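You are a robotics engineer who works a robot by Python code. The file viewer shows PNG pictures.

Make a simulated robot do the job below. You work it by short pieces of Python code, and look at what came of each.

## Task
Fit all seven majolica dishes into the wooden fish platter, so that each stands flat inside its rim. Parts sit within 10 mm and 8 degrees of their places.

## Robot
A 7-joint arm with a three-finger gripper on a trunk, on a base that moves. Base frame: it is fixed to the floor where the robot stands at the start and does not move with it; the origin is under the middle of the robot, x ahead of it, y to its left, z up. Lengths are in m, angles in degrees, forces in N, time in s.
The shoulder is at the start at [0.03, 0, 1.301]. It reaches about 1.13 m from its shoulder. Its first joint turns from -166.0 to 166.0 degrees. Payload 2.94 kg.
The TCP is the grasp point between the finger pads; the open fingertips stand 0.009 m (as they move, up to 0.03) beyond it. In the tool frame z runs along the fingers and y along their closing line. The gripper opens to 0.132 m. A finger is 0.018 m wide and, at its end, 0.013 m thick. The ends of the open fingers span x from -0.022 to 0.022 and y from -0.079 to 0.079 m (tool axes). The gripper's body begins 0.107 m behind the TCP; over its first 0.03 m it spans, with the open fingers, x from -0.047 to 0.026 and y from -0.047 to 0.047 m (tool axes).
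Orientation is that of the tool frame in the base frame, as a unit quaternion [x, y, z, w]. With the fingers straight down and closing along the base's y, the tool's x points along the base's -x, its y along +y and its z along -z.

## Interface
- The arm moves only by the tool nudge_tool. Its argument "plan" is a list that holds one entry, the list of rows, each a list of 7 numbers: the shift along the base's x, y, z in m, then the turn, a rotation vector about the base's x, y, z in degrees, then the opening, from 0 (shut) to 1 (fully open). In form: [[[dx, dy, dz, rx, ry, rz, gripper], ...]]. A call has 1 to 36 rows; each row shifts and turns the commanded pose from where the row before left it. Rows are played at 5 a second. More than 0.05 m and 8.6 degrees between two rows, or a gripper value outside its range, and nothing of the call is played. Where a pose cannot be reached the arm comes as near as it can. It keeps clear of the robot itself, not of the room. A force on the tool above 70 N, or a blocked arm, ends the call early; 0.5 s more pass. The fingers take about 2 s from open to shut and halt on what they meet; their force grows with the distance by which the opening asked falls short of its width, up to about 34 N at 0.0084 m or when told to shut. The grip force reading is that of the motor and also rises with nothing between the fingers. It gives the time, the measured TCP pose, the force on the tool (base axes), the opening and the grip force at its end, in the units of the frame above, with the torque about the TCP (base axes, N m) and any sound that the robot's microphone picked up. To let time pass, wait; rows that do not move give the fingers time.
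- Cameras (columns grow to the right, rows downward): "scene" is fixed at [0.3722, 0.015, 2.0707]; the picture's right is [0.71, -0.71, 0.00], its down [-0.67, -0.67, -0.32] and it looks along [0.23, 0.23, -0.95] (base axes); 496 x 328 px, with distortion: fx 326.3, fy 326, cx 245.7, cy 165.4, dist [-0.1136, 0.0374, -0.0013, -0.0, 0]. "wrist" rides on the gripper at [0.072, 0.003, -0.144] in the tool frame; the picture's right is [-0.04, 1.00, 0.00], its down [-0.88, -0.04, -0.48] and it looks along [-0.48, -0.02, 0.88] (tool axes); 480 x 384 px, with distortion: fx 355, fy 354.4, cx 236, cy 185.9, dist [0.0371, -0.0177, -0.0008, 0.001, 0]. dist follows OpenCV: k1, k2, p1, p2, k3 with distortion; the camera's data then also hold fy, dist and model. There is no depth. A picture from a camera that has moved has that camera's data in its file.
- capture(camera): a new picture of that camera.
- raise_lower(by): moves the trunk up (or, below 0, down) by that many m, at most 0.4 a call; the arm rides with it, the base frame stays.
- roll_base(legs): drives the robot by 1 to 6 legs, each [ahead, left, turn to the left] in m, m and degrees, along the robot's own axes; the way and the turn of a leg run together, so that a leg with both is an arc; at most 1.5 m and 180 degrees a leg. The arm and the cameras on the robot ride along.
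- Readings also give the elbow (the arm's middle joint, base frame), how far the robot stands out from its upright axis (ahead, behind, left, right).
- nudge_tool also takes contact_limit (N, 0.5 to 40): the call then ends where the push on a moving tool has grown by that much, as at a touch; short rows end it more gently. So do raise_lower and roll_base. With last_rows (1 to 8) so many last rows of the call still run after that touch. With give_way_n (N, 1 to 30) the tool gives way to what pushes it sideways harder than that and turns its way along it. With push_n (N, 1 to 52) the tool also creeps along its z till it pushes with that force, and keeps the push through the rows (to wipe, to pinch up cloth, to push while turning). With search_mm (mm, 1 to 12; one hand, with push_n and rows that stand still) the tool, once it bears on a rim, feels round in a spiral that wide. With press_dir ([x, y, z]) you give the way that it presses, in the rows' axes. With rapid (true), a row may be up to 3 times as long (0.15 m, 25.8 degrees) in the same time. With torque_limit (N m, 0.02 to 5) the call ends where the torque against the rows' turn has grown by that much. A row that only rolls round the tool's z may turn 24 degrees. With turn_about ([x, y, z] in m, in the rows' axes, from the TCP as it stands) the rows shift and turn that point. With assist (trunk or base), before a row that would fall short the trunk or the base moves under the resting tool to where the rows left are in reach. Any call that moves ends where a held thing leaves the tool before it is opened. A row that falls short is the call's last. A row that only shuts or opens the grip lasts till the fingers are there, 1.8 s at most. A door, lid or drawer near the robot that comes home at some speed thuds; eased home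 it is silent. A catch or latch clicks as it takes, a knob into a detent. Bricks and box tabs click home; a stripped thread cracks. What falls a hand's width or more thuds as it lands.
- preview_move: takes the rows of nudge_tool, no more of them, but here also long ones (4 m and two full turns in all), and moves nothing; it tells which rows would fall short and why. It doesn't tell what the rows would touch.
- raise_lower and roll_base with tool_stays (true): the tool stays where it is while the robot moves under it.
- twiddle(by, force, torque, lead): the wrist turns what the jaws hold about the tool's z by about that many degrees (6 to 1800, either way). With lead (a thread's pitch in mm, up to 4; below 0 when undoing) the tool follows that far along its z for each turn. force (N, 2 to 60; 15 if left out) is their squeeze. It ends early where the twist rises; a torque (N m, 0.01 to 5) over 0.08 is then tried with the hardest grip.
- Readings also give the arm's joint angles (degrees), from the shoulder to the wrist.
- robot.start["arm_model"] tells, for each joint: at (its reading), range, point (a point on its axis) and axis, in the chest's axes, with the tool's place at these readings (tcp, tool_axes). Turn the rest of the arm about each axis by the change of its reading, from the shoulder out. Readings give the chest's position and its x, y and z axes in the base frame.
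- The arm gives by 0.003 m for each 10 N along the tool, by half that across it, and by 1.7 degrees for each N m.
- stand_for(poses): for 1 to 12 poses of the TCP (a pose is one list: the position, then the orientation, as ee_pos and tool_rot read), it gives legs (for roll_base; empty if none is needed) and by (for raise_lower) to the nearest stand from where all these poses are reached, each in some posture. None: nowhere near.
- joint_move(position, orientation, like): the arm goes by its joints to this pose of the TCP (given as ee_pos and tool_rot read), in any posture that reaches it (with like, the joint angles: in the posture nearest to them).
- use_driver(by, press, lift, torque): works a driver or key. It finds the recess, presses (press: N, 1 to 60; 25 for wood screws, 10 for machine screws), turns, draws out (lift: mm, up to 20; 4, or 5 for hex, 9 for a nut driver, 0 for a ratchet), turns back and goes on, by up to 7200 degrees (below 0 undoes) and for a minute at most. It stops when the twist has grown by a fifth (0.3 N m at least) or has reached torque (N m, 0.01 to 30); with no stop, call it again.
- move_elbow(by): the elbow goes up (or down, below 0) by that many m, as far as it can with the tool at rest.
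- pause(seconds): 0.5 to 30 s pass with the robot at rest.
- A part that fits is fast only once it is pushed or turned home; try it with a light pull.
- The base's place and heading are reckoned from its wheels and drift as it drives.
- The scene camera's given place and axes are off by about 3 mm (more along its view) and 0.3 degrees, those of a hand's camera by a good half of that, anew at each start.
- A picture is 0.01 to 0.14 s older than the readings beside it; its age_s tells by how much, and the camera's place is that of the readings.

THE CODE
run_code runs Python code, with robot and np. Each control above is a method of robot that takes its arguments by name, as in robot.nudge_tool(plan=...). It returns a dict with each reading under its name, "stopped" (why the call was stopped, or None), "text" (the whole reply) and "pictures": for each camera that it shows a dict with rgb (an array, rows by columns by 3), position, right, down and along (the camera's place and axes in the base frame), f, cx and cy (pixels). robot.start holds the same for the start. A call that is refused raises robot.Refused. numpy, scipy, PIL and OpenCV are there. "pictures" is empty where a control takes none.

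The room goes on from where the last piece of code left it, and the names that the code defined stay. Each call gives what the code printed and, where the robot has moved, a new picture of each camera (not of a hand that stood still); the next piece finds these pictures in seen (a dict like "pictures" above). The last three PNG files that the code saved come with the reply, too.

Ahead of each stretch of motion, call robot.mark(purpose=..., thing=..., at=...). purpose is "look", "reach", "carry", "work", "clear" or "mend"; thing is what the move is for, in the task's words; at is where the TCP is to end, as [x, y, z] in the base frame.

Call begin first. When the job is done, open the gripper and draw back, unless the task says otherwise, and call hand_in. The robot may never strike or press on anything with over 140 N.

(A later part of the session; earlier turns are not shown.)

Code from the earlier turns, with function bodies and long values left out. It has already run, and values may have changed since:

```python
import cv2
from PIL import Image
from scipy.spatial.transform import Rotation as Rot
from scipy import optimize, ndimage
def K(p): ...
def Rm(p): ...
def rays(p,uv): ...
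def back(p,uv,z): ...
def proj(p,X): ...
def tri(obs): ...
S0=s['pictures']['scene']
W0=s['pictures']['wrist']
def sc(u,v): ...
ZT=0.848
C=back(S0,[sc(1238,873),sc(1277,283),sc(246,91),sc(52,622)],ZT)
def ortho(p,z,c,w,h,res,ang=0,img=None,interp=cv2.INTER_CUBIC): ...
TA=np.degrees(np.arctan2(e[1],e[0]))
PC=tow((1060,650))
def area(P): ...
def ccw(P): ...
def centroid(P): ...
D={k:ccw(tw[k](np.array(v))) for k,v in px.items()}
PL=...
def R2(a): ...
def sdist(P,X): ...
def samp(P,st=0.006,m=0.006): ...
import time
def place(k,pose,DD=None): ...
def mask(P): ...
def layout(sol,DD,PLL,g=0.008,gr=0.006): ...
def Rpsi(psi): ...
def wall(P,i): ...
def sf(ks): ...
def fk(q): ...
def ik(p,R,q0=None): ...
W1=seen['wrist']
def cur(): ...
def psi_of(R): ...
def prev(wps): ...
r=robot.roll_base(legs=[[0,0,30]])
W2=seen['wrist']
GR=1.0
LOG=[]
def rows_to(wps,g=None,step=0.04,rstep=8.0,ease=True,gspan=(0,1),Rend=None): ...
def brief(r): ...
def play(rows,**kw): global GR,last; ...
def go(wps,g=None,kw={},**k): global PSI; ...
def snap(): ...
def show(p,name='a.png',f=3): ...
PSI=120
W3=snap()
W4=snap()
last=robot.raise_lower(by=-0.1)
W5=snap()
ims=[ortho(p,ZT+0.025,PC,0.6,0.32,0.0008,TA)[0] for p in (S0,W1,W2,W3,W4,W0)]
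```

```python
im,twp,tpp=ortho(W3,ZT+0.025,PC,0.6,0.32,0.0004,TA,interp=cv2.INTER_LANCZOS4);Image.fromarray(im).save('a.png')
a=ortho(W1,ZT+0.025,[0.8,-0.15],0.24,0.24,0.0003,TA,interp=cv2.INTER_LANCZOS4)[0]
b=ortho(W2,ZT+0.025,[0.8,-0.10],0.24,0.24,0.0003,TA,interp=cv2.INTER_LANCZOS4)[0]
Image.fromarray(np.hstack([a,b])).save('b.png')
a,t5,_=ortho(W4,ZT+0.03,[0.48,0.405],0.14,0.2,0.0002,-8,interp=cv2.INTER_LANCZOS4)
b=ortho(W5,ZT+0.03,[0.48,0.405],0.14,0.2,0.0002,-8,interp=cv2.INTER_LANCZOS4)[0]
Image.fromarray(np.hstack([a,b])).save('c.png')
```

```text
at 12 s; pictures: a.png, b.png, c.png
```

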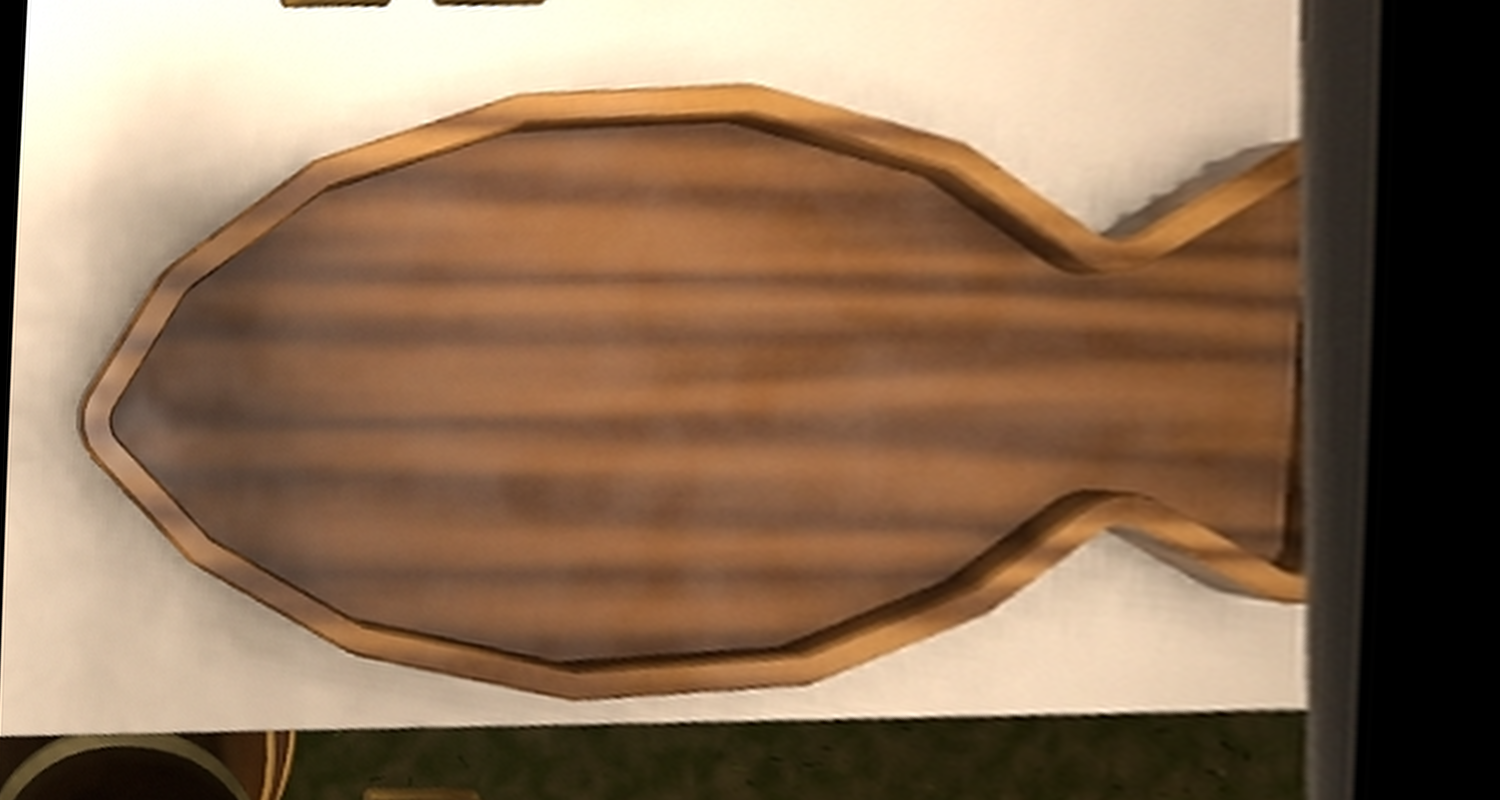

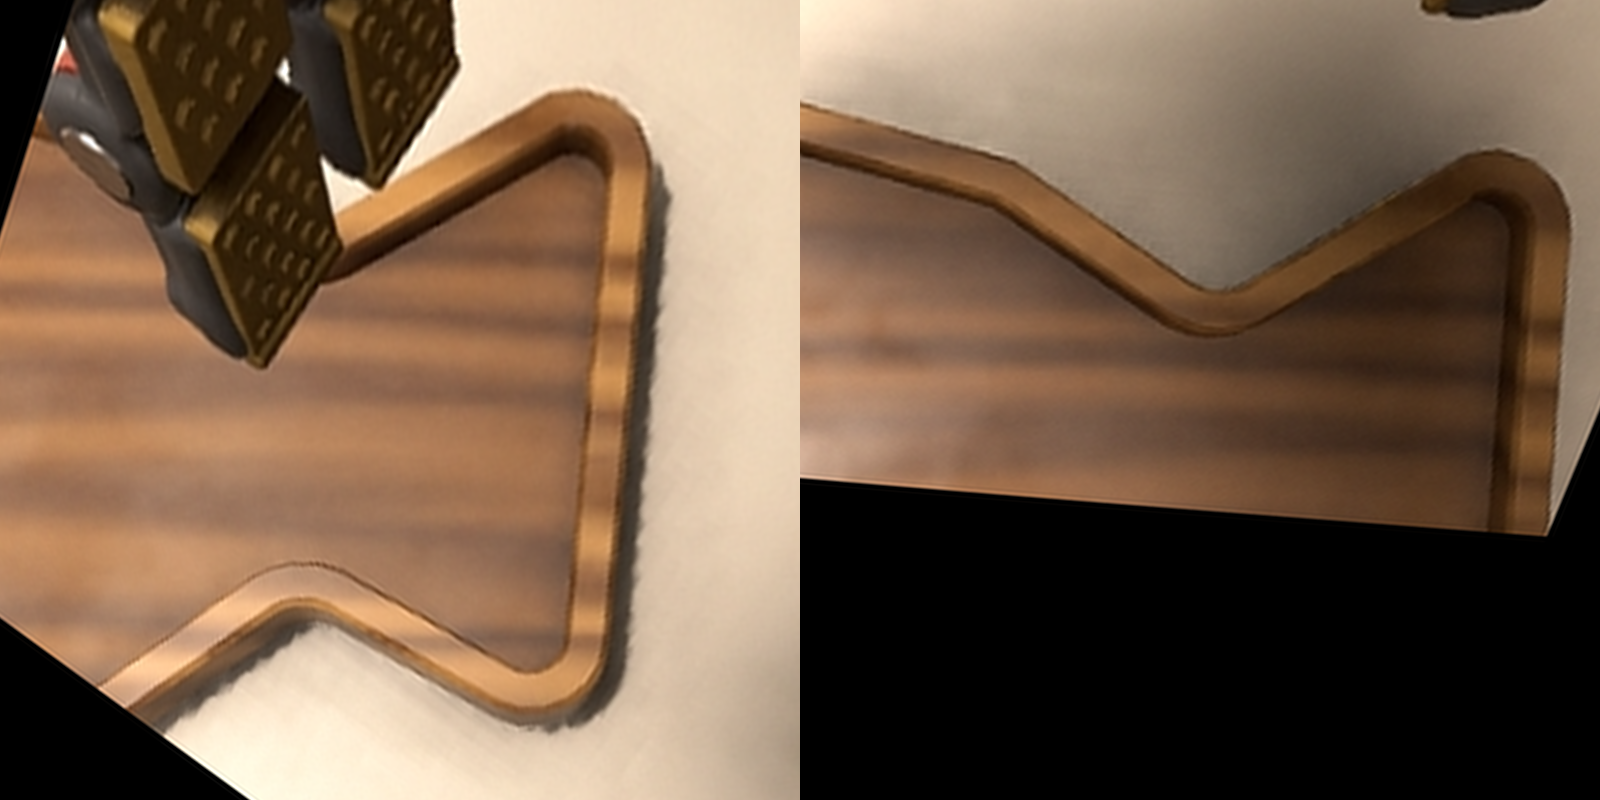

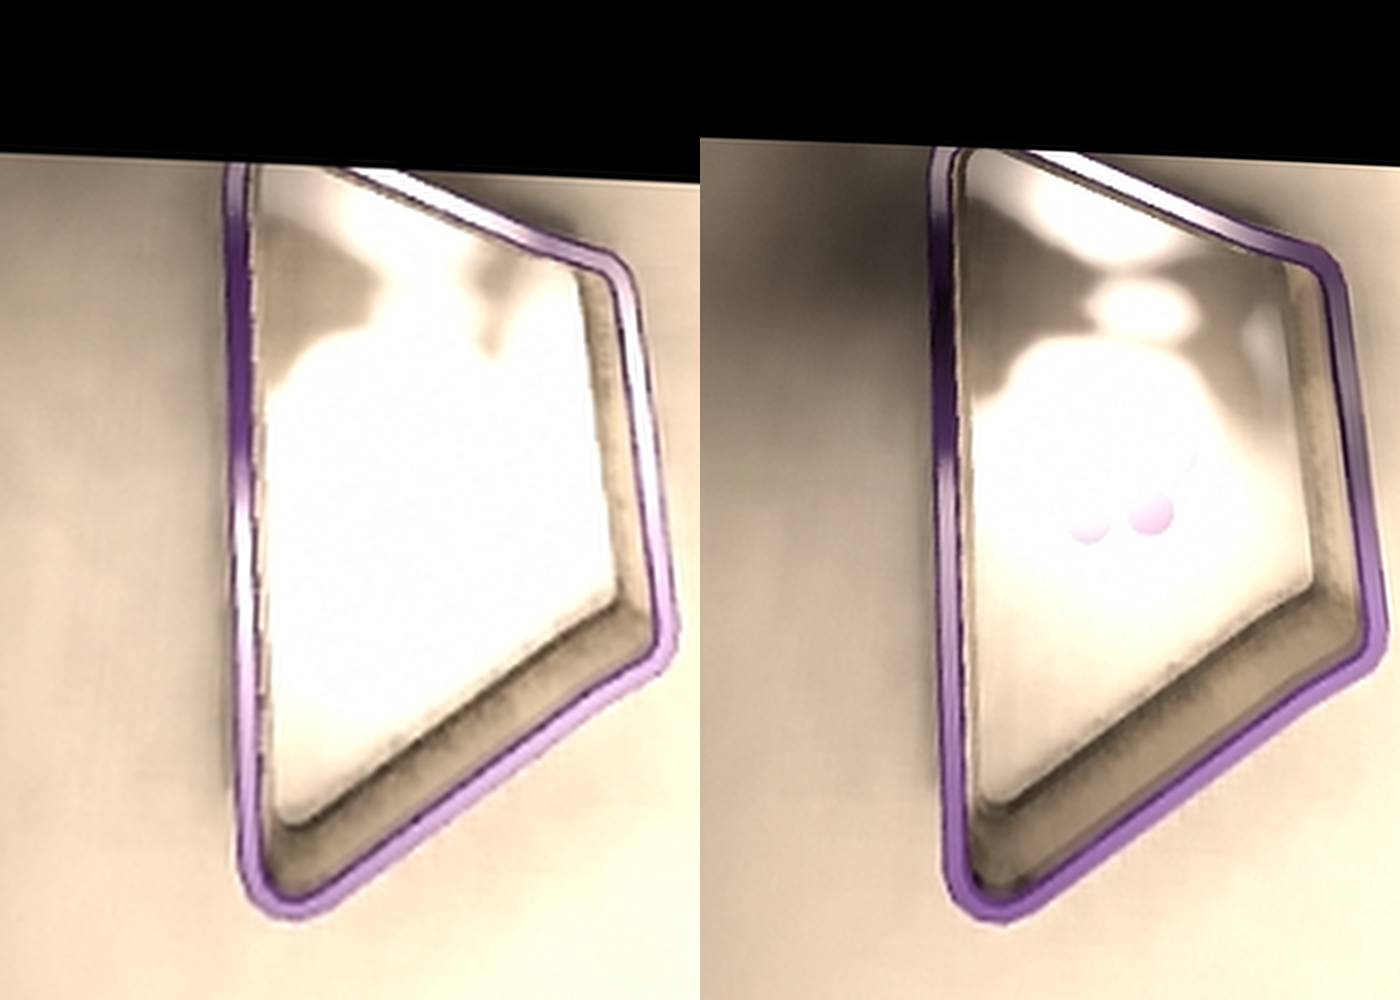

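```python
for w,(a,b) in zip((W0,W1,W2),(([0.4933,-0.2147,1.097],[-0.001,1,0,-0.001]),([0.7369,-0.2704,1.0974],[0.002,1,0.001,0]),([0.7786,0.0115,1.0974],[-0.263,0.965,-0.001,-0.002]))):
    w['tcp']=np.array(a);w['R']=Rot.from_quat(b);w['w']=0.132
def mk(polys):
    m=np.ones((384,480),np.uint8);m[:3]=0;m[366:]=0;m[:,:3]=0;m[:,-3:]=0
    for q in polys: cv2.fillPoly(m,[np.array(q,np.int32)],0)
    return m
MASK={'open':mk([[(0,185),(55,153),(97,150),(105,195),(75,235),(40,275),(30,384),(0,384)],[(383,108),(430,108),(480,125),(480,384),(415,384),(425,340),(455,335),(435,285),(402,245),(370,205),(375,165)]])}
def getmask(p): return p['mask'] if 'mask' in p else MASK['open' if p['w']>0.12 else 'mid' if p['w']>0.015 else 'shut']
IM={'W0':W0,'W1':W1,'W2':W2,'W3':W3,'W4':W4,'W5':W5}
# parameters
X={'plat':ccw(twp(np.array([(102,425),(183,292),(328,186),(524,121),(748,111),(948,169),(1110,286),(1334,153),(1312,596),(1106,490),(978,586),(803,656),(576,671),(358,625),(208,541)]))),
   'zr':np.array([ZT+0.025]),'zf':np.array([ZT+0.012]),'rw':np.array([0.011]),'zd':np.array([ZT+0.031]),'dw':np.array([-0.0052]),'ob':np.array([0.]),'zero':np.array([0.]),'he':np.zeros(6)}
for n in IM: X['j'+n]=np.zeros(6)
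def cam(n,X=X):
    p=IM[n];R=Rm(p);he=X['he'];j=X['j'+n]
    pos=p['position']+he[:3]@R;R=Rot.from_rotvec(he[3:]).as_matrix()@R
    J=Rot.from_rotvec(j[3:]).as_matrix();R=R@J.T;pos=pos+j[:3]
    q=dict(p);q.update(position=pos,right=R[0],down=R[1],along=R[2]);return q
def rigid(A,B):
    a,b=A.mean(0),B.mean(0);H=(A-a).T@(B-b);th=np.arctan2(H[0,1]-H[1,0],H[0,0]+H[1,1]);return th,b-R2(th)@a
th0,t0=rigid(PL,X['plat']);print(np.degrees(th0),t0)
for n in('W0','W1'):
    pp=IM[n]['position'][:2];X['j'+n][:2]=R2(th0)@pp+t0-pp;X['j'+n][5]=th0
pp=ccw(t5(np.array([(222,95),(628,257),(684,660),(240,968)])))
i0=np.argmin(np.linalg.norm(pp-D['purple'][0],axis=1));X['purple']=np.roll(pp,-i0,0)
CH={'purple':[0,1,0],'red':[0,.6,.4],'green':[1,0,0],'teal':[1,0,0],'blue':[1,0,0],'orange':[0,0,1],'yellow':[0,0,1],'plat':[.4,.4,.2]}
def edge(P,i):
    a,b=P[i],P[(i+1)%len(P)];L=np.linalg.norm(b-a);e=(b-a)/L;return a,e,np.array([e[1],-e[0]]),L
def margin(P,i):
    e0=edge(P,(i-1)%len(P))[1];e1=edge(P,i%len(P))[1];return 0.004+0.011*np.tan(np.arccos(np.clip(e0@e1,-1,1))/2)
def poly(key,X=X):
    if key in X: return X[key]
    k=key.split('@')[0];T=X['T'+key];return (X[k]-CEN[k])@R2(T[0]).T+T[1:]
CEN={}
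def find(c,G,m,P,i,off,z,pol,win,thr):
    a,e,nn,L=edge(P,i);t=np.arange(margin(P,i),L-margin(P,i+1),0.003)
    if len(t)<1: return np.zeros((0,2))
    Q=np.c_[a+t[:,None]*e+off*nn,np.full(len(t),z)]
    cc_=(Q-c['position'])@Rm(c).T
    u=proj(c,Q);tg=proj(c,Q+np.r_[e,0]*1e-3)-u;tg/=np.linalg.norm(tg,axis=1)[:,None];nr=np.c_[tg[:,1],-tg[:,0]]
    nr*=np.sign(((proj(c,Q+np.r_[nn,0]*1e-3)-u)*nr).sum(1))[:,None]
    ok=(u[:,0]>0)&(u[:,0]<m.shape[1]-1)&(u[:,1]>0)&(u[:,1]<m.shape[0]-1)&(np.hypot(cc_[:,0],cc_[:,1])<1.1*cc_[:,2])
    u,nr,tg=u[ok],nr[ok],tg[ok];ok=m[u[:,1].astype(int),u[:,0].astype(int)]>0;u,nr,tg=u[ok],nr[ok],tg[ok]
    if len(u)==0: return u
    sft=np.arange(-win-.5,win+.51,0.1)
    V=0
    for k in(-1,0,1):
        q=u[:,None]+sft[None,:,None]*nr[:,None]+k*tg[:,None];V=V+ndimage.map_coordinates(G,[q[...,1],q[...,0]],order=3,prefilter=False,mode='nearest')/3
    g=(V[:,10:]-V[:,:-10])*pol;j=g.argmax(1);ok=(j>0)&(j<g.shape[1]-1)&(g.max(1)>thr)
    return (u+sft[5:-5][j][:,None]*nr)[ok]
def observe(n,key,win=2.5):
    c=cam(n);k=key.split('@')[0];G=ndimage.spline_filter(c['rgb'].astype(float)@np.array(CH[k]));m=getmask(c);P=poly(key);O=[]
    zk='zr' if k=='plat' else 'zd' if '@' not in key else 'zp'
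    for i in range(len(P)):
        a,e,nn,L=edge(P,i);h=c['position'][2]-X[zk][0];sl=(c['position'][:2]-a)@nn/h   # >0: camera outside
        dist=np.linalg.norm(np.r_[a+e*L/2,X[zk][0]]-c['position'])
        if k=='plat':
            F=[];wpx=-sl*0.012*355/dist
            if sl-0.011/h<-0.03: F.append(('rw','zr',1,10))
            if sl-0.011/h>0.2: F.append(('rwt','zr',-1,10))
            if wpx>2.6: F+=[('zero','zr',1,7),('ob','zf',-1,7)]
        else:
            F=[('dw',zk,-1,12)]
            if sl<0.02: F.append(('zero',zk,1,12))
        for o,z,pol,thr in F:
            u=find(c,G,m,P,i,X[o][0],X[z][0],pol,win,thr)
            if len(u)>=3: O.append((i,o,z,u))
    return O
X['rwt']=np.array([0.0105])
OBS={};PRI={}
def prior(k):
    if k in PRI: return PRI[k]
    if k=='he': return np.zeros(6),np.r_[[.002]*3,[.004]*3]
    if k in('jW0','jW1'): return np.zeros(6),np.array([.05,.05,.0004,.0008,.0008,.1])
    if k[0]=='j': return np.zeros(6),np.r_[[.0003]*3,[.0008]*3]
    return None
PRI['ob']=(np.zeros(1),np.array([.0003]))
def resid(X,keys,detail=False):
    r=[];cs={}
    for (n,key) in keys:
        if n not in cs: c=cam(n,X);cs[n]=(c['position'],np.array([c['right'],c['down'],c['along']]))
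        o,R=cs[n];P=poly(key,X);rr=[]
        for i,of,z,u,nrm in OBS[n,key]:
            a,e,nn,L=edge(P,i);A=a+X[of][0]*nn;v=np.array([A[0]-o[0],A[1]-o[1],X[z][0]-o[2]])
            N=np.array([-v[2]*e[1],v[2]*e[0],v[0]*e[1]-v[1]*e[0]]);N=R@N
            rr.append(nrm@N/np.hypot(N[0],N[1])*355)
        if detail and rr: print(n,key,sum(map(len,rr)),'med|r|',np.median(np.abs(np.concatenate(rr))).round(2),[(ob[0],ob[1],round(float(np.median(x)),1)) for ob,x in zip(OBS[n,key],rr) if abs(np.median(x))>0.5])
        r+=rr
    return np.concatenate(r)
def reobs(keys,win=2.5):
    for n,key in keys:
        p=IM[n];OBS[n,key]=[(*o,rays(p,o[3])@Rm(p).T) for o in observe(n,key,win)]
def solve(free,keys,detail=False,its=6):
    sh=[X[k].shape for k in free];ix=np.cumsum([0]+[X[k].size for k in free]);x=np.concatenate([X[k].ravel() for k in free]);x0=x.copy()
    mu=x.copy();sg=np.full(len(x),0.02)
    for j,k in enumerate(free):
        if k[0]=='T': sg[ix[j]]=0.3
        if prior(k) is not None: mu[ix[j]:ix[j+1]],sg[ix[j]:ix[j+1]]=[np.ravel(v) for v in prior(k)]
    keys=[k for k in keys if OBS[k]]
    def un(x):
        Y=dict(X);Y.update({k:x[ix[j]:ix[j+1]].reshape(sh[j]) for j,k in enumerate(free)});return Y
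    lens=np.cumsum([0]+[sum(len(o[3]) for o in OBS[k]) for k in keys])
    def dep(k):
        if k[0]=='j': return [i for i,q in enumerate(keys) if q[0]==k[1:]]
        if k[0]=='T': return [i for i,q in enumerate(keys) if q[1]==k[1:]]
        if k in CH: return [i for i,q in enumerate(keys) if q[1].split('@')[0]==k]
        return list(range(len(keys)))
    for it in range(its):
        r=resid(un(x),keys)
        if it%3==0:
            J=np.zeros((len(r),len(x)))
            for j,k in enumerate(free):
                dd=dep(k)
                if not dd: continue
                rows=np.concatenate([np.arange(lens[i],lens[i+1]) for i in dd])
                for q in range(ix[j],ix[j+1]):
                    y=x.copy();y[q]+=1e-6;J[rows,q]=(resid(un(y),[keys[i] for i in dd])-r[rows])/1e-6
        w=1/(1+(r/(1.5 if it<2 else 0.5))**2)/0.8**2
        H=J.T@(J*w[:,None])+np.diag(1/sg**2);x=x-np.linalg.solve(H,J.T@(w*r)+(x-mu)/sg**2)
    X.update(un(x));sd=np.sqrt(np.diag(np.linalg.inv(H)))
    if detail:
        resid(X,keys,True)
        for j,k in enumerate(free):
            if X[k].ndim==1 and k[0]!='j': print(k,(X[k]*1000).round(2),'+-',(sd[ix[j]:ix[j+1]]*1000).round(2))
KEYS=[(n,'plat') for n in IM]+[('W4','purple'),('W5','purple')]
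GL=['zr','zf','rw','rwt','zd','dw','ob','he']
t_=time.time()
for win in(5,3,2):
    reobs(KEYS,win);solve(['plat','purple']+GL+['j'+n for n in IM],KEYS,win==2)
print(time.time()-t_)
for n in IM: print(n,(X['j'+n]*1000).round(1))
def over(n,f=3,extra=[]):
    c=cam(n);im=cv2.resize(c['rgb'],None,fx=f,fy=f,interpolation=cv2.INTER_CUBIC)
    for (m,key),O in OBS.items():
        if m==n:
            for o in O:
                for u in o[3]: cv2.circle(im,tuple(np.round(((u+.5)*f-.5)).astype(int)),1,(0,255,255),-1)
    for Q,cl in extra:
        for u in proj(c,Q):
            if abs(u).max()<2000: cv2.circle(im,tuple(np.round(((u+.5)*f-.5)).astype(int)),1,cl,-1)
    return im
Image.fromarray(np.vstack([np.hstack([over('W1',2),over('W2',2)]),np.hstack([over('W3',2),over('W5',2)])])).save('a.png')
```

```text
1.2607066812862695 [-0.00273032 -0.00880359]
W0 plat 407 med|r| 0.31 [(6, 'zero', -0.9), (8, 'rw', -0.8), (8, 'zero', -1.3), (8, 'ob', -0.6), (9, 'ob', 1.1)]
W1 plat 99 med|r| 0.16 []
W2 plat 338 med|r| 0.18 [(8, 'rw', 0.6), (8, 'zero', -1.3)]
W3 plat 458 med|r| 0.14 [(8, 'zero', -0.9), (9, 'zero', -0.6)]
W4 plat 131 med|r| 0.1 []
W5 plat 26 med|r| 0.24 []
W4 purple 195 med|r| 0.18 []
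W5 purple 200 med|r| 0.19 []
zr [871.14] +- [2.51]
zf [859.46] +- [2.55]
rw [10.97] +- [0.1]
rwt [2.81] +- [0.56]
zd [886.12] +- [2.55]
dw [-5.12] +- [0.08]
ob [-1.14] +- [0.18]
he [ 2.12  2.32  1.2  -5.27  1.4  -6.44] +- [1.16 1.31 1.81 1.6  2.27 2.8 ]
0.7126939296722412
W0 [ 2.9 13.2 -0.3 -0.3  0.7 16.2]
W1 [13.2  8.   0.1  0.1 -0.1 25.5]
W2 [ 0.  -0.1  0.1 -0.2 -0.2 -0.4]
W3 [ 0.1  0.2 -0.1  0.7 -0.1  0.9]
W4 [ 0.2  0.2  0.2 -0.3 -0.6 -0.4]
W5 [-0.3 -0.3 -0.1 -0.5  0.6 -0.3]
at 12 s; pictures: a.png
```

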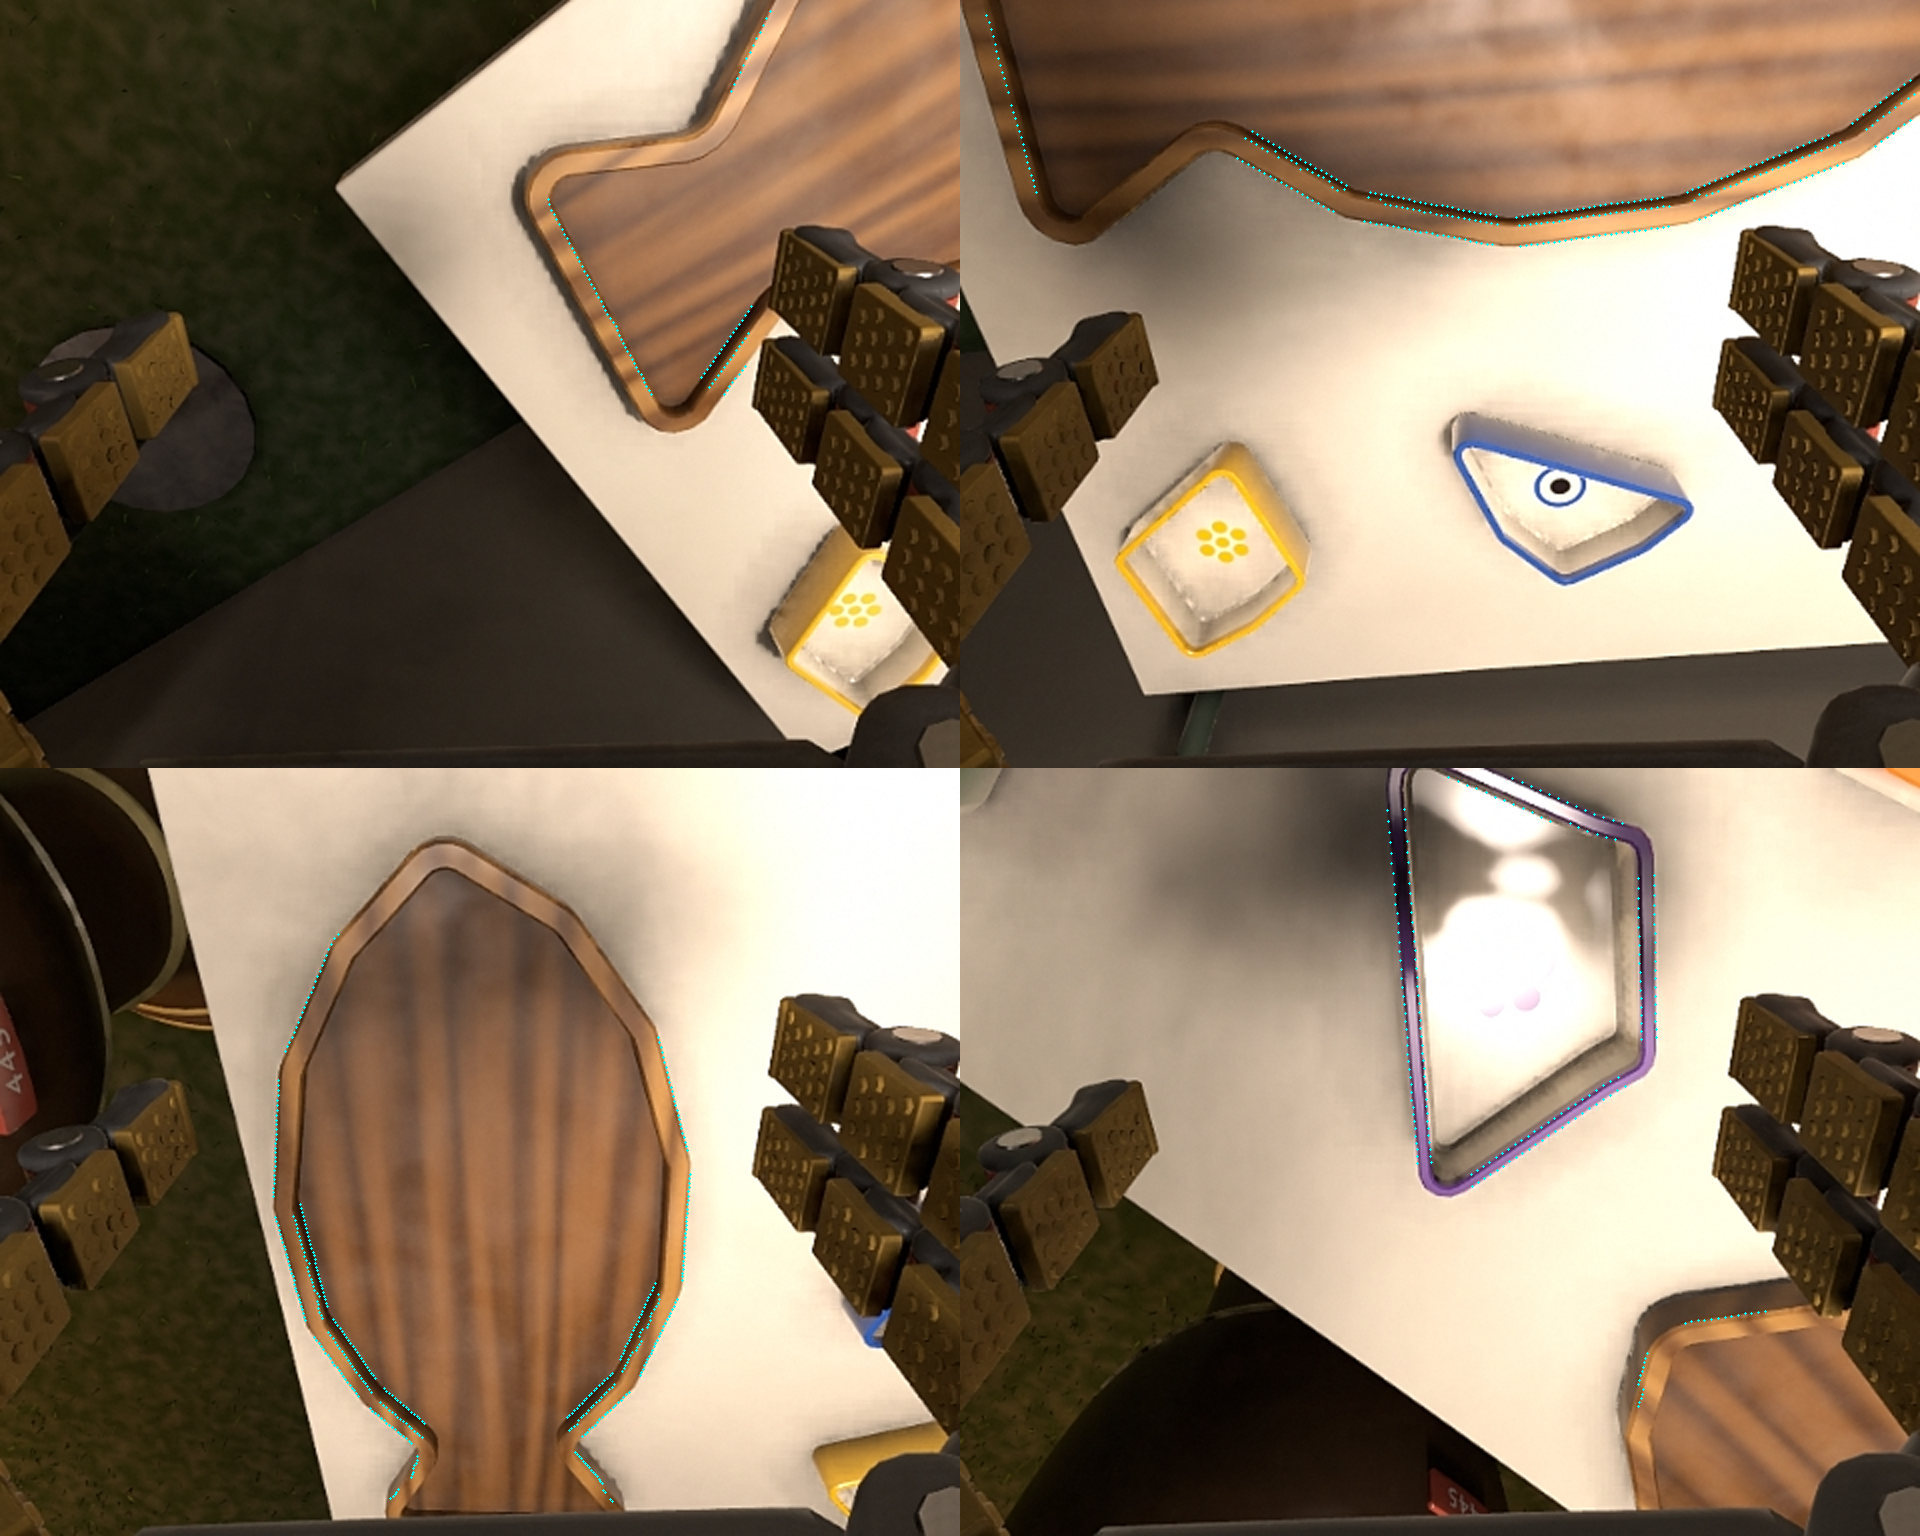

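```python
def find(c,G,m,P,i,off,z,pol,win,thr,st=0.003):
    a,e,nn,L=edge(P,i);t=np.arange(margin(P,i),L-margin(P,i+1),st)
    if len(t)<1: return np.zeros((0,2))
    Q=np.c_[a+t[:,None]*e+off*nn,np.full(len(t),z)]
    cc_=(Q-c['position'])@Rm(c).T
    u=proj(c,Q);tg=proj(c,Q+np.r_[e,0]*1e-3)-u;tg/=np.linalg.norm(tg,axis=1)[:,None];nr=np.c_[tg[:,1],-tg[:,0]]
    nr*=np.sign(((proj(c,Q+np.r_[nn,0]*1e-3)-u)*nr).sum(1))[:,None]
    ok=(u[:,0]>0)&(u[:,0]<m.shape[1]-1)&(u[:,1]>0)&(u[:,1]<m.shape[0]-1)&(np.hypot(cc_[:,0],cc_[:,1])<1.1*cc_[:,2])
    u,nr,tg=u[ok],nr[ok],tg[ok];ok=m[u[:,1].astype(int),u[:,0].astype(int)]>0;u,nr,tg=u[ok],nr[ok],tg[ok]
    if len(u)==0: return u
    hw=5 if pol else 12
    sft=np.arange(-int(win*10)-hw,int(win*10)+hw+1)*0.1
    V=0
    for k in(-1,0,1):
        q=u[:,None]+sft[None,:,None]*nr[:,None]+k*tg[:,None];V=V+ndimage.map_coordinates(G,[q[...,1],q[...,0]],order=3,prefilter=False,mode='nearest')/3
    g=(V[:,10:]-V[:,:-10])*pol if pol else (V[:,24:]+V[:,:-24])/2-V[:,12:-12]
    j=g.argmax(1);ok=(j>0)&(j<g.shape[1]-1)&(g.max(1)>thr)
    return (u+sft[hw:-hw][j][:,None]*nr)[ok]
CH['table']=[.33,.34,.33]
def observe(n,key,win=2.5):
    c=cam(n);k=key.split('@')[0];G=ndimage.spline_filter(c['rgb'].astype(float)@np.array(CH[k]));m=getmask(c);P=poly(key);O=[]
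    if 'kmask' in c and key in c['kmask']: m=m*c['kmask'][key]
    zk='zr' if k=='plat' else 'zt' if k=='table' else 'zd' if '@' not in key else 'zp'
    for i in range(len(P)):
        a,e,nn,L=edge(P,i);h=c['position'][2]-X[zk][0];sl=(c['position'][:2]-a)@nn/h
        dist=np.linalg.norm(np.r_[a+e*L/2,X[zk][0]]-c['position'])
        if k=='plat':
            F=[];wpx=-sl*0.012*355/dist
            if sl-0.011/h<-0.03: F.append(('rw','zr',1,10))
            if sl-0.011/h>0.25: F.append(('rwt','zr',-1,10))
            if wpx>2.8: F+=[('zero','zr',1,7),('ob','zf',-1,7)]
            if -0.05<sl<0.22: F.append(('ov','zr',0,7))
        elif k=='table': F=[('zero','zt',-1,40)]
        else:
            F=[('dw',zk,-1,12)]
            if sl<0.02: F.append(('zero',zk,1,12))
        for o,z,pol,thr in F:
            u=find(c,G,m,P,i,X[o][0],X[z][0],pol,win*(2 if k=='table' else 1),thr,0.01 if k=='table' else 0.003)
            if len(u)>=3: O.append((i,o,z,u))
    return O
X['plat']=ccw(twp(np.array([(102,425),(183,292),(328,186),(524,121),(748,111),(948,169),(1110,286),(1348,153),(1325,596),(1106,490),(978,586),(803,656),(576,671),(358,625),(208,541)])))
X.update(table=ccw(C[:,:2]@R2(th0).T+t0),zt=np.array([ZT]),ov=np.array([-0.0004]),rwt=np.array([0.0103]),he=np.zeros(6),zr=np.array([0.872]))
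PRI['rwt']=(np.array([.0103]),np.array([.0002]));PRI['ov']=(np.array([-.0004]),np.array([.0002]));PRI['ob']=(np.array([-.0007]),np.array([.0004]))
for n in IM: X['j'+n]=np.zeros(6)
for n in('W0','W1'):
    pp=IM[n]['position'][:2];X['j'+n][:2]=R2(th0)@pp+t0-pp;X['j'+n][5]=th0
KEYS=[(n,k) for n in IM for k in('plat','table')]+[('W4','purple'),('W5','purple')]
GL=['zr','zf','rw','rwt','zd','dw','ob','ov','zt','he']
for win in(5,4,3,2.5,2):
    reobs(KEYS,win);solve(['plat','table','purple']+GL+['j'+n for n in IM],KEYS,win==2)
for n in IM: print(n,(X['j'+n]*1000).round(1))
Image.fromarray(np.vstack([np.hstack([over('W1',2),over('W2',2)]),np.hstack([over('W3',2),over('W0',2)])])).save('a.png')
print(X['purple'],wall(X['purple'],0))
```

```text
W0 plat 429 med|r| 0.2 [(1, 'rwt', -0.9), (2, 'rwt', -1.0), (3, 'rwt', 1.3), (6, 'zero', -0.9), (8, 'zero', -0.5)]
W0 table 67 med|r| 0.1 []
W1 plat 119 med|r| 0.2 []
W1 table 69 med|r| 0.01 []
W2 plat 404 med|r| 0.13 [(8, 'zero', -1.3), (12, 'zero', 0.5)]
W2 table 76 med|r| 0.1 []
W3 plat 533 med|r| 0.17 [(4, 'zero', 0.7), (8, 'zero', -0.9), (9, 'zero', -0.7)]
W3 table 52 med|r| 0.19 []
W4 plat 155 med|r| 0.12 [(14, 'rwt', -1.3)]
W4 table 63 med|r| 0.0 []
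W5 plat 44 med|r| 0.4 [(14, 'rwt', 0.6)]
W5 table 31 med|r| 0.17 []
W4 purple 195 med|r| 0.18 []
W5 purple 200 med|r| 0.2 []
zr [872.2] +- [2.23]
zf [861.68] +- [2.26]
rw [11.05] +- [0.09]
rwt [10.34] +- [0.18]
zd [886.66] +- [2.48]
dw [-5.12] +- [0.08]
ob [-1.66] +- [0.16]
ov [-1.02] +- [0.13]
zt [849.32] +- [2.25]
he [ 1.48  1.32  0.66 -3.35 -0.44 -9.5 ] +- [1.03 1.22 1.78 1.12 1.79 2.59]
W0 [ 2.   2.9  0.2  0.3 -0.4 15.6]
W1 [ 2.1  5.  -0.2 -0.1 -0.1 17.9]
W2 [ 0.1 -0.1  0.1 -0.5 -0.2  0. ]
W3 [ 0.   0.3 -0.   0.6  0.2  0.4]
W4 [ 0.2  0.2  0.1  0.3 -0.4 -0.2]
W5 [-0.3 -0.4 -0.1 -0.4  0.  -0.6]
[[0.46897076 0.48648683]
 [0.44775424 0.31779929]
 [0.54275428 0.36771802]
 [0.54460295 0.44380833]] (array([0.45897941, 0.40704795]), np.float64(172.83131918001618), array(0.03685617), np.float64(0.0))
at 12 s; pictures: a.png
```

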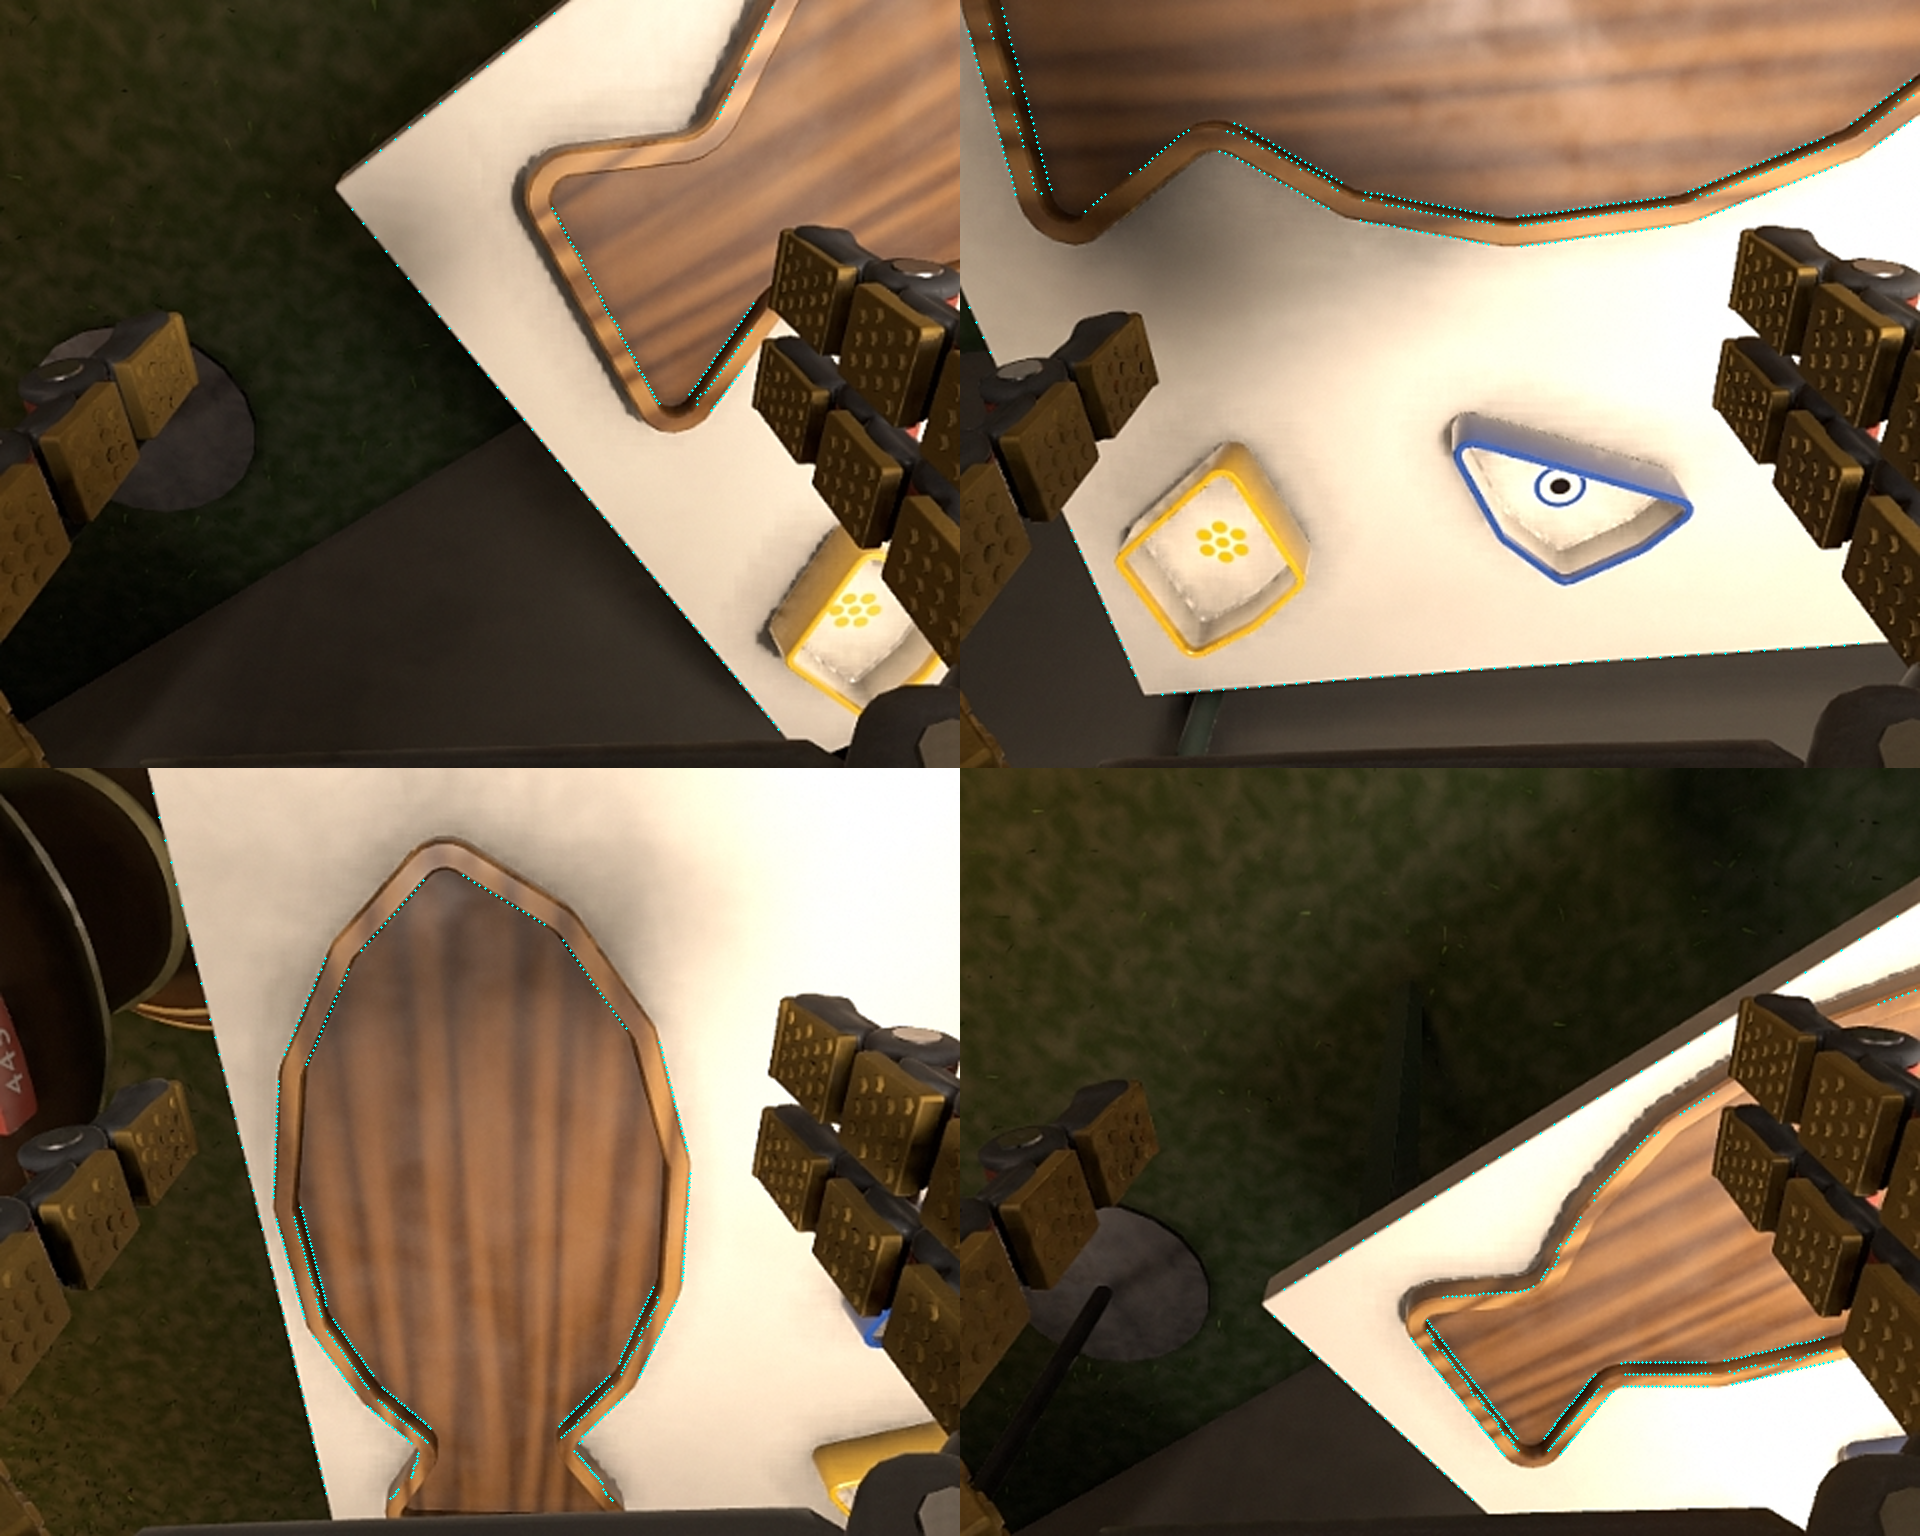

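```python
def grasp_pose(k,i,inside2=True,sh=0.):
    P=X[k];a,e,nn,L=edge(P,i);g,out,_,_=wall(P,i);return g-0.0025*nn+sh*e,out-(180 if inside2 else 0)
g,ps=grasp_pose('purple',0);print(g,ps)
robot.mark(purpose="reach",thing="purple majolica dish",at=[*g.tolist(),0.895])
go([(*g,0.93,ps)],g=0.25,step=0.009,gspan=(0,0.5))
IM['W6']=snap();X['jW6']=np.zeros(6);show(IM['W6'])
```

```text
[0.46145987 0.40673597] -7.16868081998382
t 13.9 pos [0.4629, 0.406, 0.9279] psi -7.54 tilt [0.09 0.08 0.  ] F [0.0, -0.4, 0.5] T [-0.01, 0.02, 0.02] w 0.033 0.1 q [-36.3, 13.3, 33.9, 103.9, 0.1, 28.5, 164.3] stop None
   joints allow a turn about the tool's z of: [0.0, -330.0]
at 14 s; pictures: scene, wrist, a.png
```

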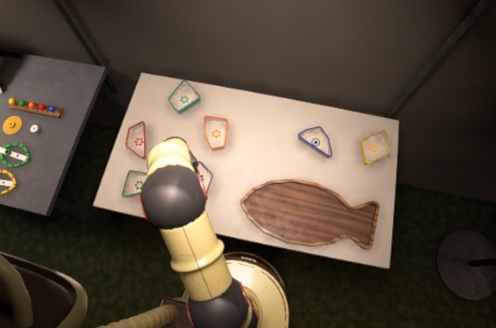

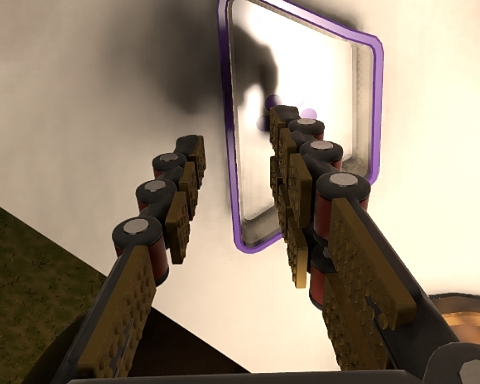

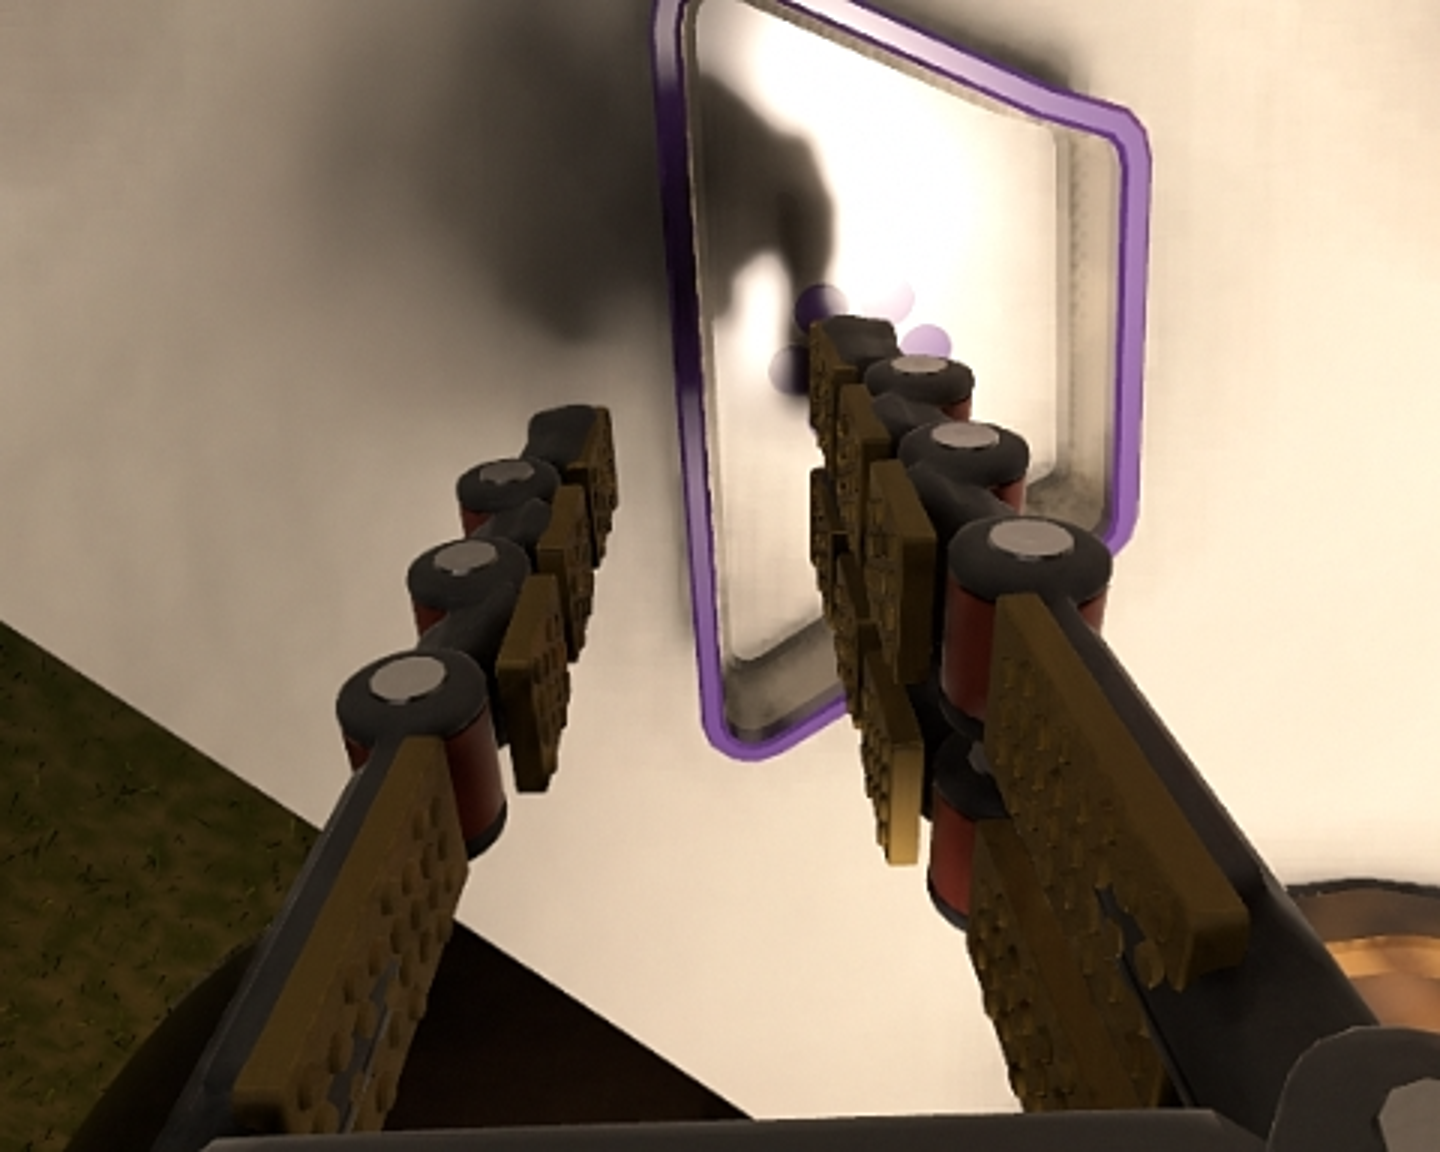

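```python
r=robot.capture(camera='wrist');print(r['text'])
def toolpt(n,uv,ax,val):
    c=cam(n);R=c['R'].as_matrix();o=R.T@(c['position']-c['tcp']);d=R.T@rays(c,[uv])[0];return (o+d*(val-o[ax])/d[ax]).round(4)
f3=lambda u,v:[(u+.5)/3-.5,(v+.5)/3-.5]
print(toolpt('W6',f3(609,408),0,.009),toolpt('W6',f3(619,507),0,-.009),toolpt('W6',f3(811,322),0,.022),toolpt('W6',f3(811,470),0,-.004))
print(toolpt('W5',f3(272,470),0,.009),toolpt('W5',f3(298,573),0,-.009),toolpt('W5',f3(1172,346),0,.022))
MASK['mid']=mk([np.array([(150,1152),(330,690),(400,560),(450,460),(520,400),(622,395),(630,520),(600,660),(560,800),(515,840),(400,1152)])/3,
 np.array([(798,310),(900,305),(985,360),(1040,440),(1125,550),(1120,640),(1400,1020),(1440,1020),(1440,1152),(1000,1152),(915,900),(875,870),(800,560)])/3])
KEYS+=[('W6',k) for k in('plat','table','purple')]
def ba(new=None,detail=True):
    objs=sorted({q[1].split('@')[0] for q in KEYS})+sorted({'T'+q[1] for q in KEYS if '@' in q[1]})
    for win in(4,2):
        reobs(KEYS if win==2 or new is None else [q for q in KEYS if q[0] in new],win);solve(objs+GL+['j'+n for n in sorted({q[0] for q in KEYS})],KEYS)
    if detail:
        resid(X,[q for q in KEYS if (new is None or q[0] in new) and OBS[q]],True);print({k:(X[k]*1000).round(2).tolist() for k in GL})
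        for n in new or []: print(n,(X['j'+n]*1000).round(1))
ba(['W6']);print(grasp_pose('purple',0))
```

```text
taken
[ 0.009  -0.0145  0.0275] [-0.009  -0.0144  0.0261] [0.022  0.0198 0.0275] [-0.004   0.0197  0.0268]
[ 0.009  -0.0636  0.0074] [-0.009  -0.0639  0.0074] [0.022  0.0694 0.0048]
W6 plat 3 med|r| 0.26 []
W6 table 19 med|r| 0.02 []
W6 purple 151 med|r| 0.13 [(1, 'dw', 0.6)]
{'zr': [871.8], 'zf': [861.28], 'rw': [11.07], 'rwt': [10.35], 'zd': [885.95], 'dw': [-5.05], 'ob': [-1.66], 'ov': [-1.04], 'zt': [848.8], 'he': [0.95, 1.11, 0.63, -3.23, -0.95, -9.59]}
W6 [-0.1  0.2  0.1  0.2  0.  -0.2]
(array([0.46116848, 0.40671235]), np.float64(-7.138929697295765))
at 14 s; pictures: none, as the robot has not moved
```

```python
YO=0.0025
def yv(ps): return np.array([np.cos(np.radians(ps)),np.sin(np.radians(ps))])
def add(n):
    IM[n]=snap();X['j'+n]=np.zeros(6);return IM[n]
g,ps=grasp_pose('purple',0);g=g-YO*yv(ps)
rows=rows_to([(*g,0.895,ps)],step=0.012)+[[0,0,0,0,0,0,0.0]]
play(rows);PSI=ps
show(add('W7'))
```

```text
t 16.5 pos [0.4584, 0.4077, 0.8958] psi -6.97 tilt [0. 0. 0.] F [0.4, -0.3, 1.6] T [0.08, -0.02, -0.03] w 0.005 32.0 q [-36.8, 16.3, 35.6, 102.6, 0.1, 25.4, 164.3] stop None
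   joints allow a turn about the tool's z of: [0.0, -330.0]
at 17 s; pictures: scene, wrist, a.png
```

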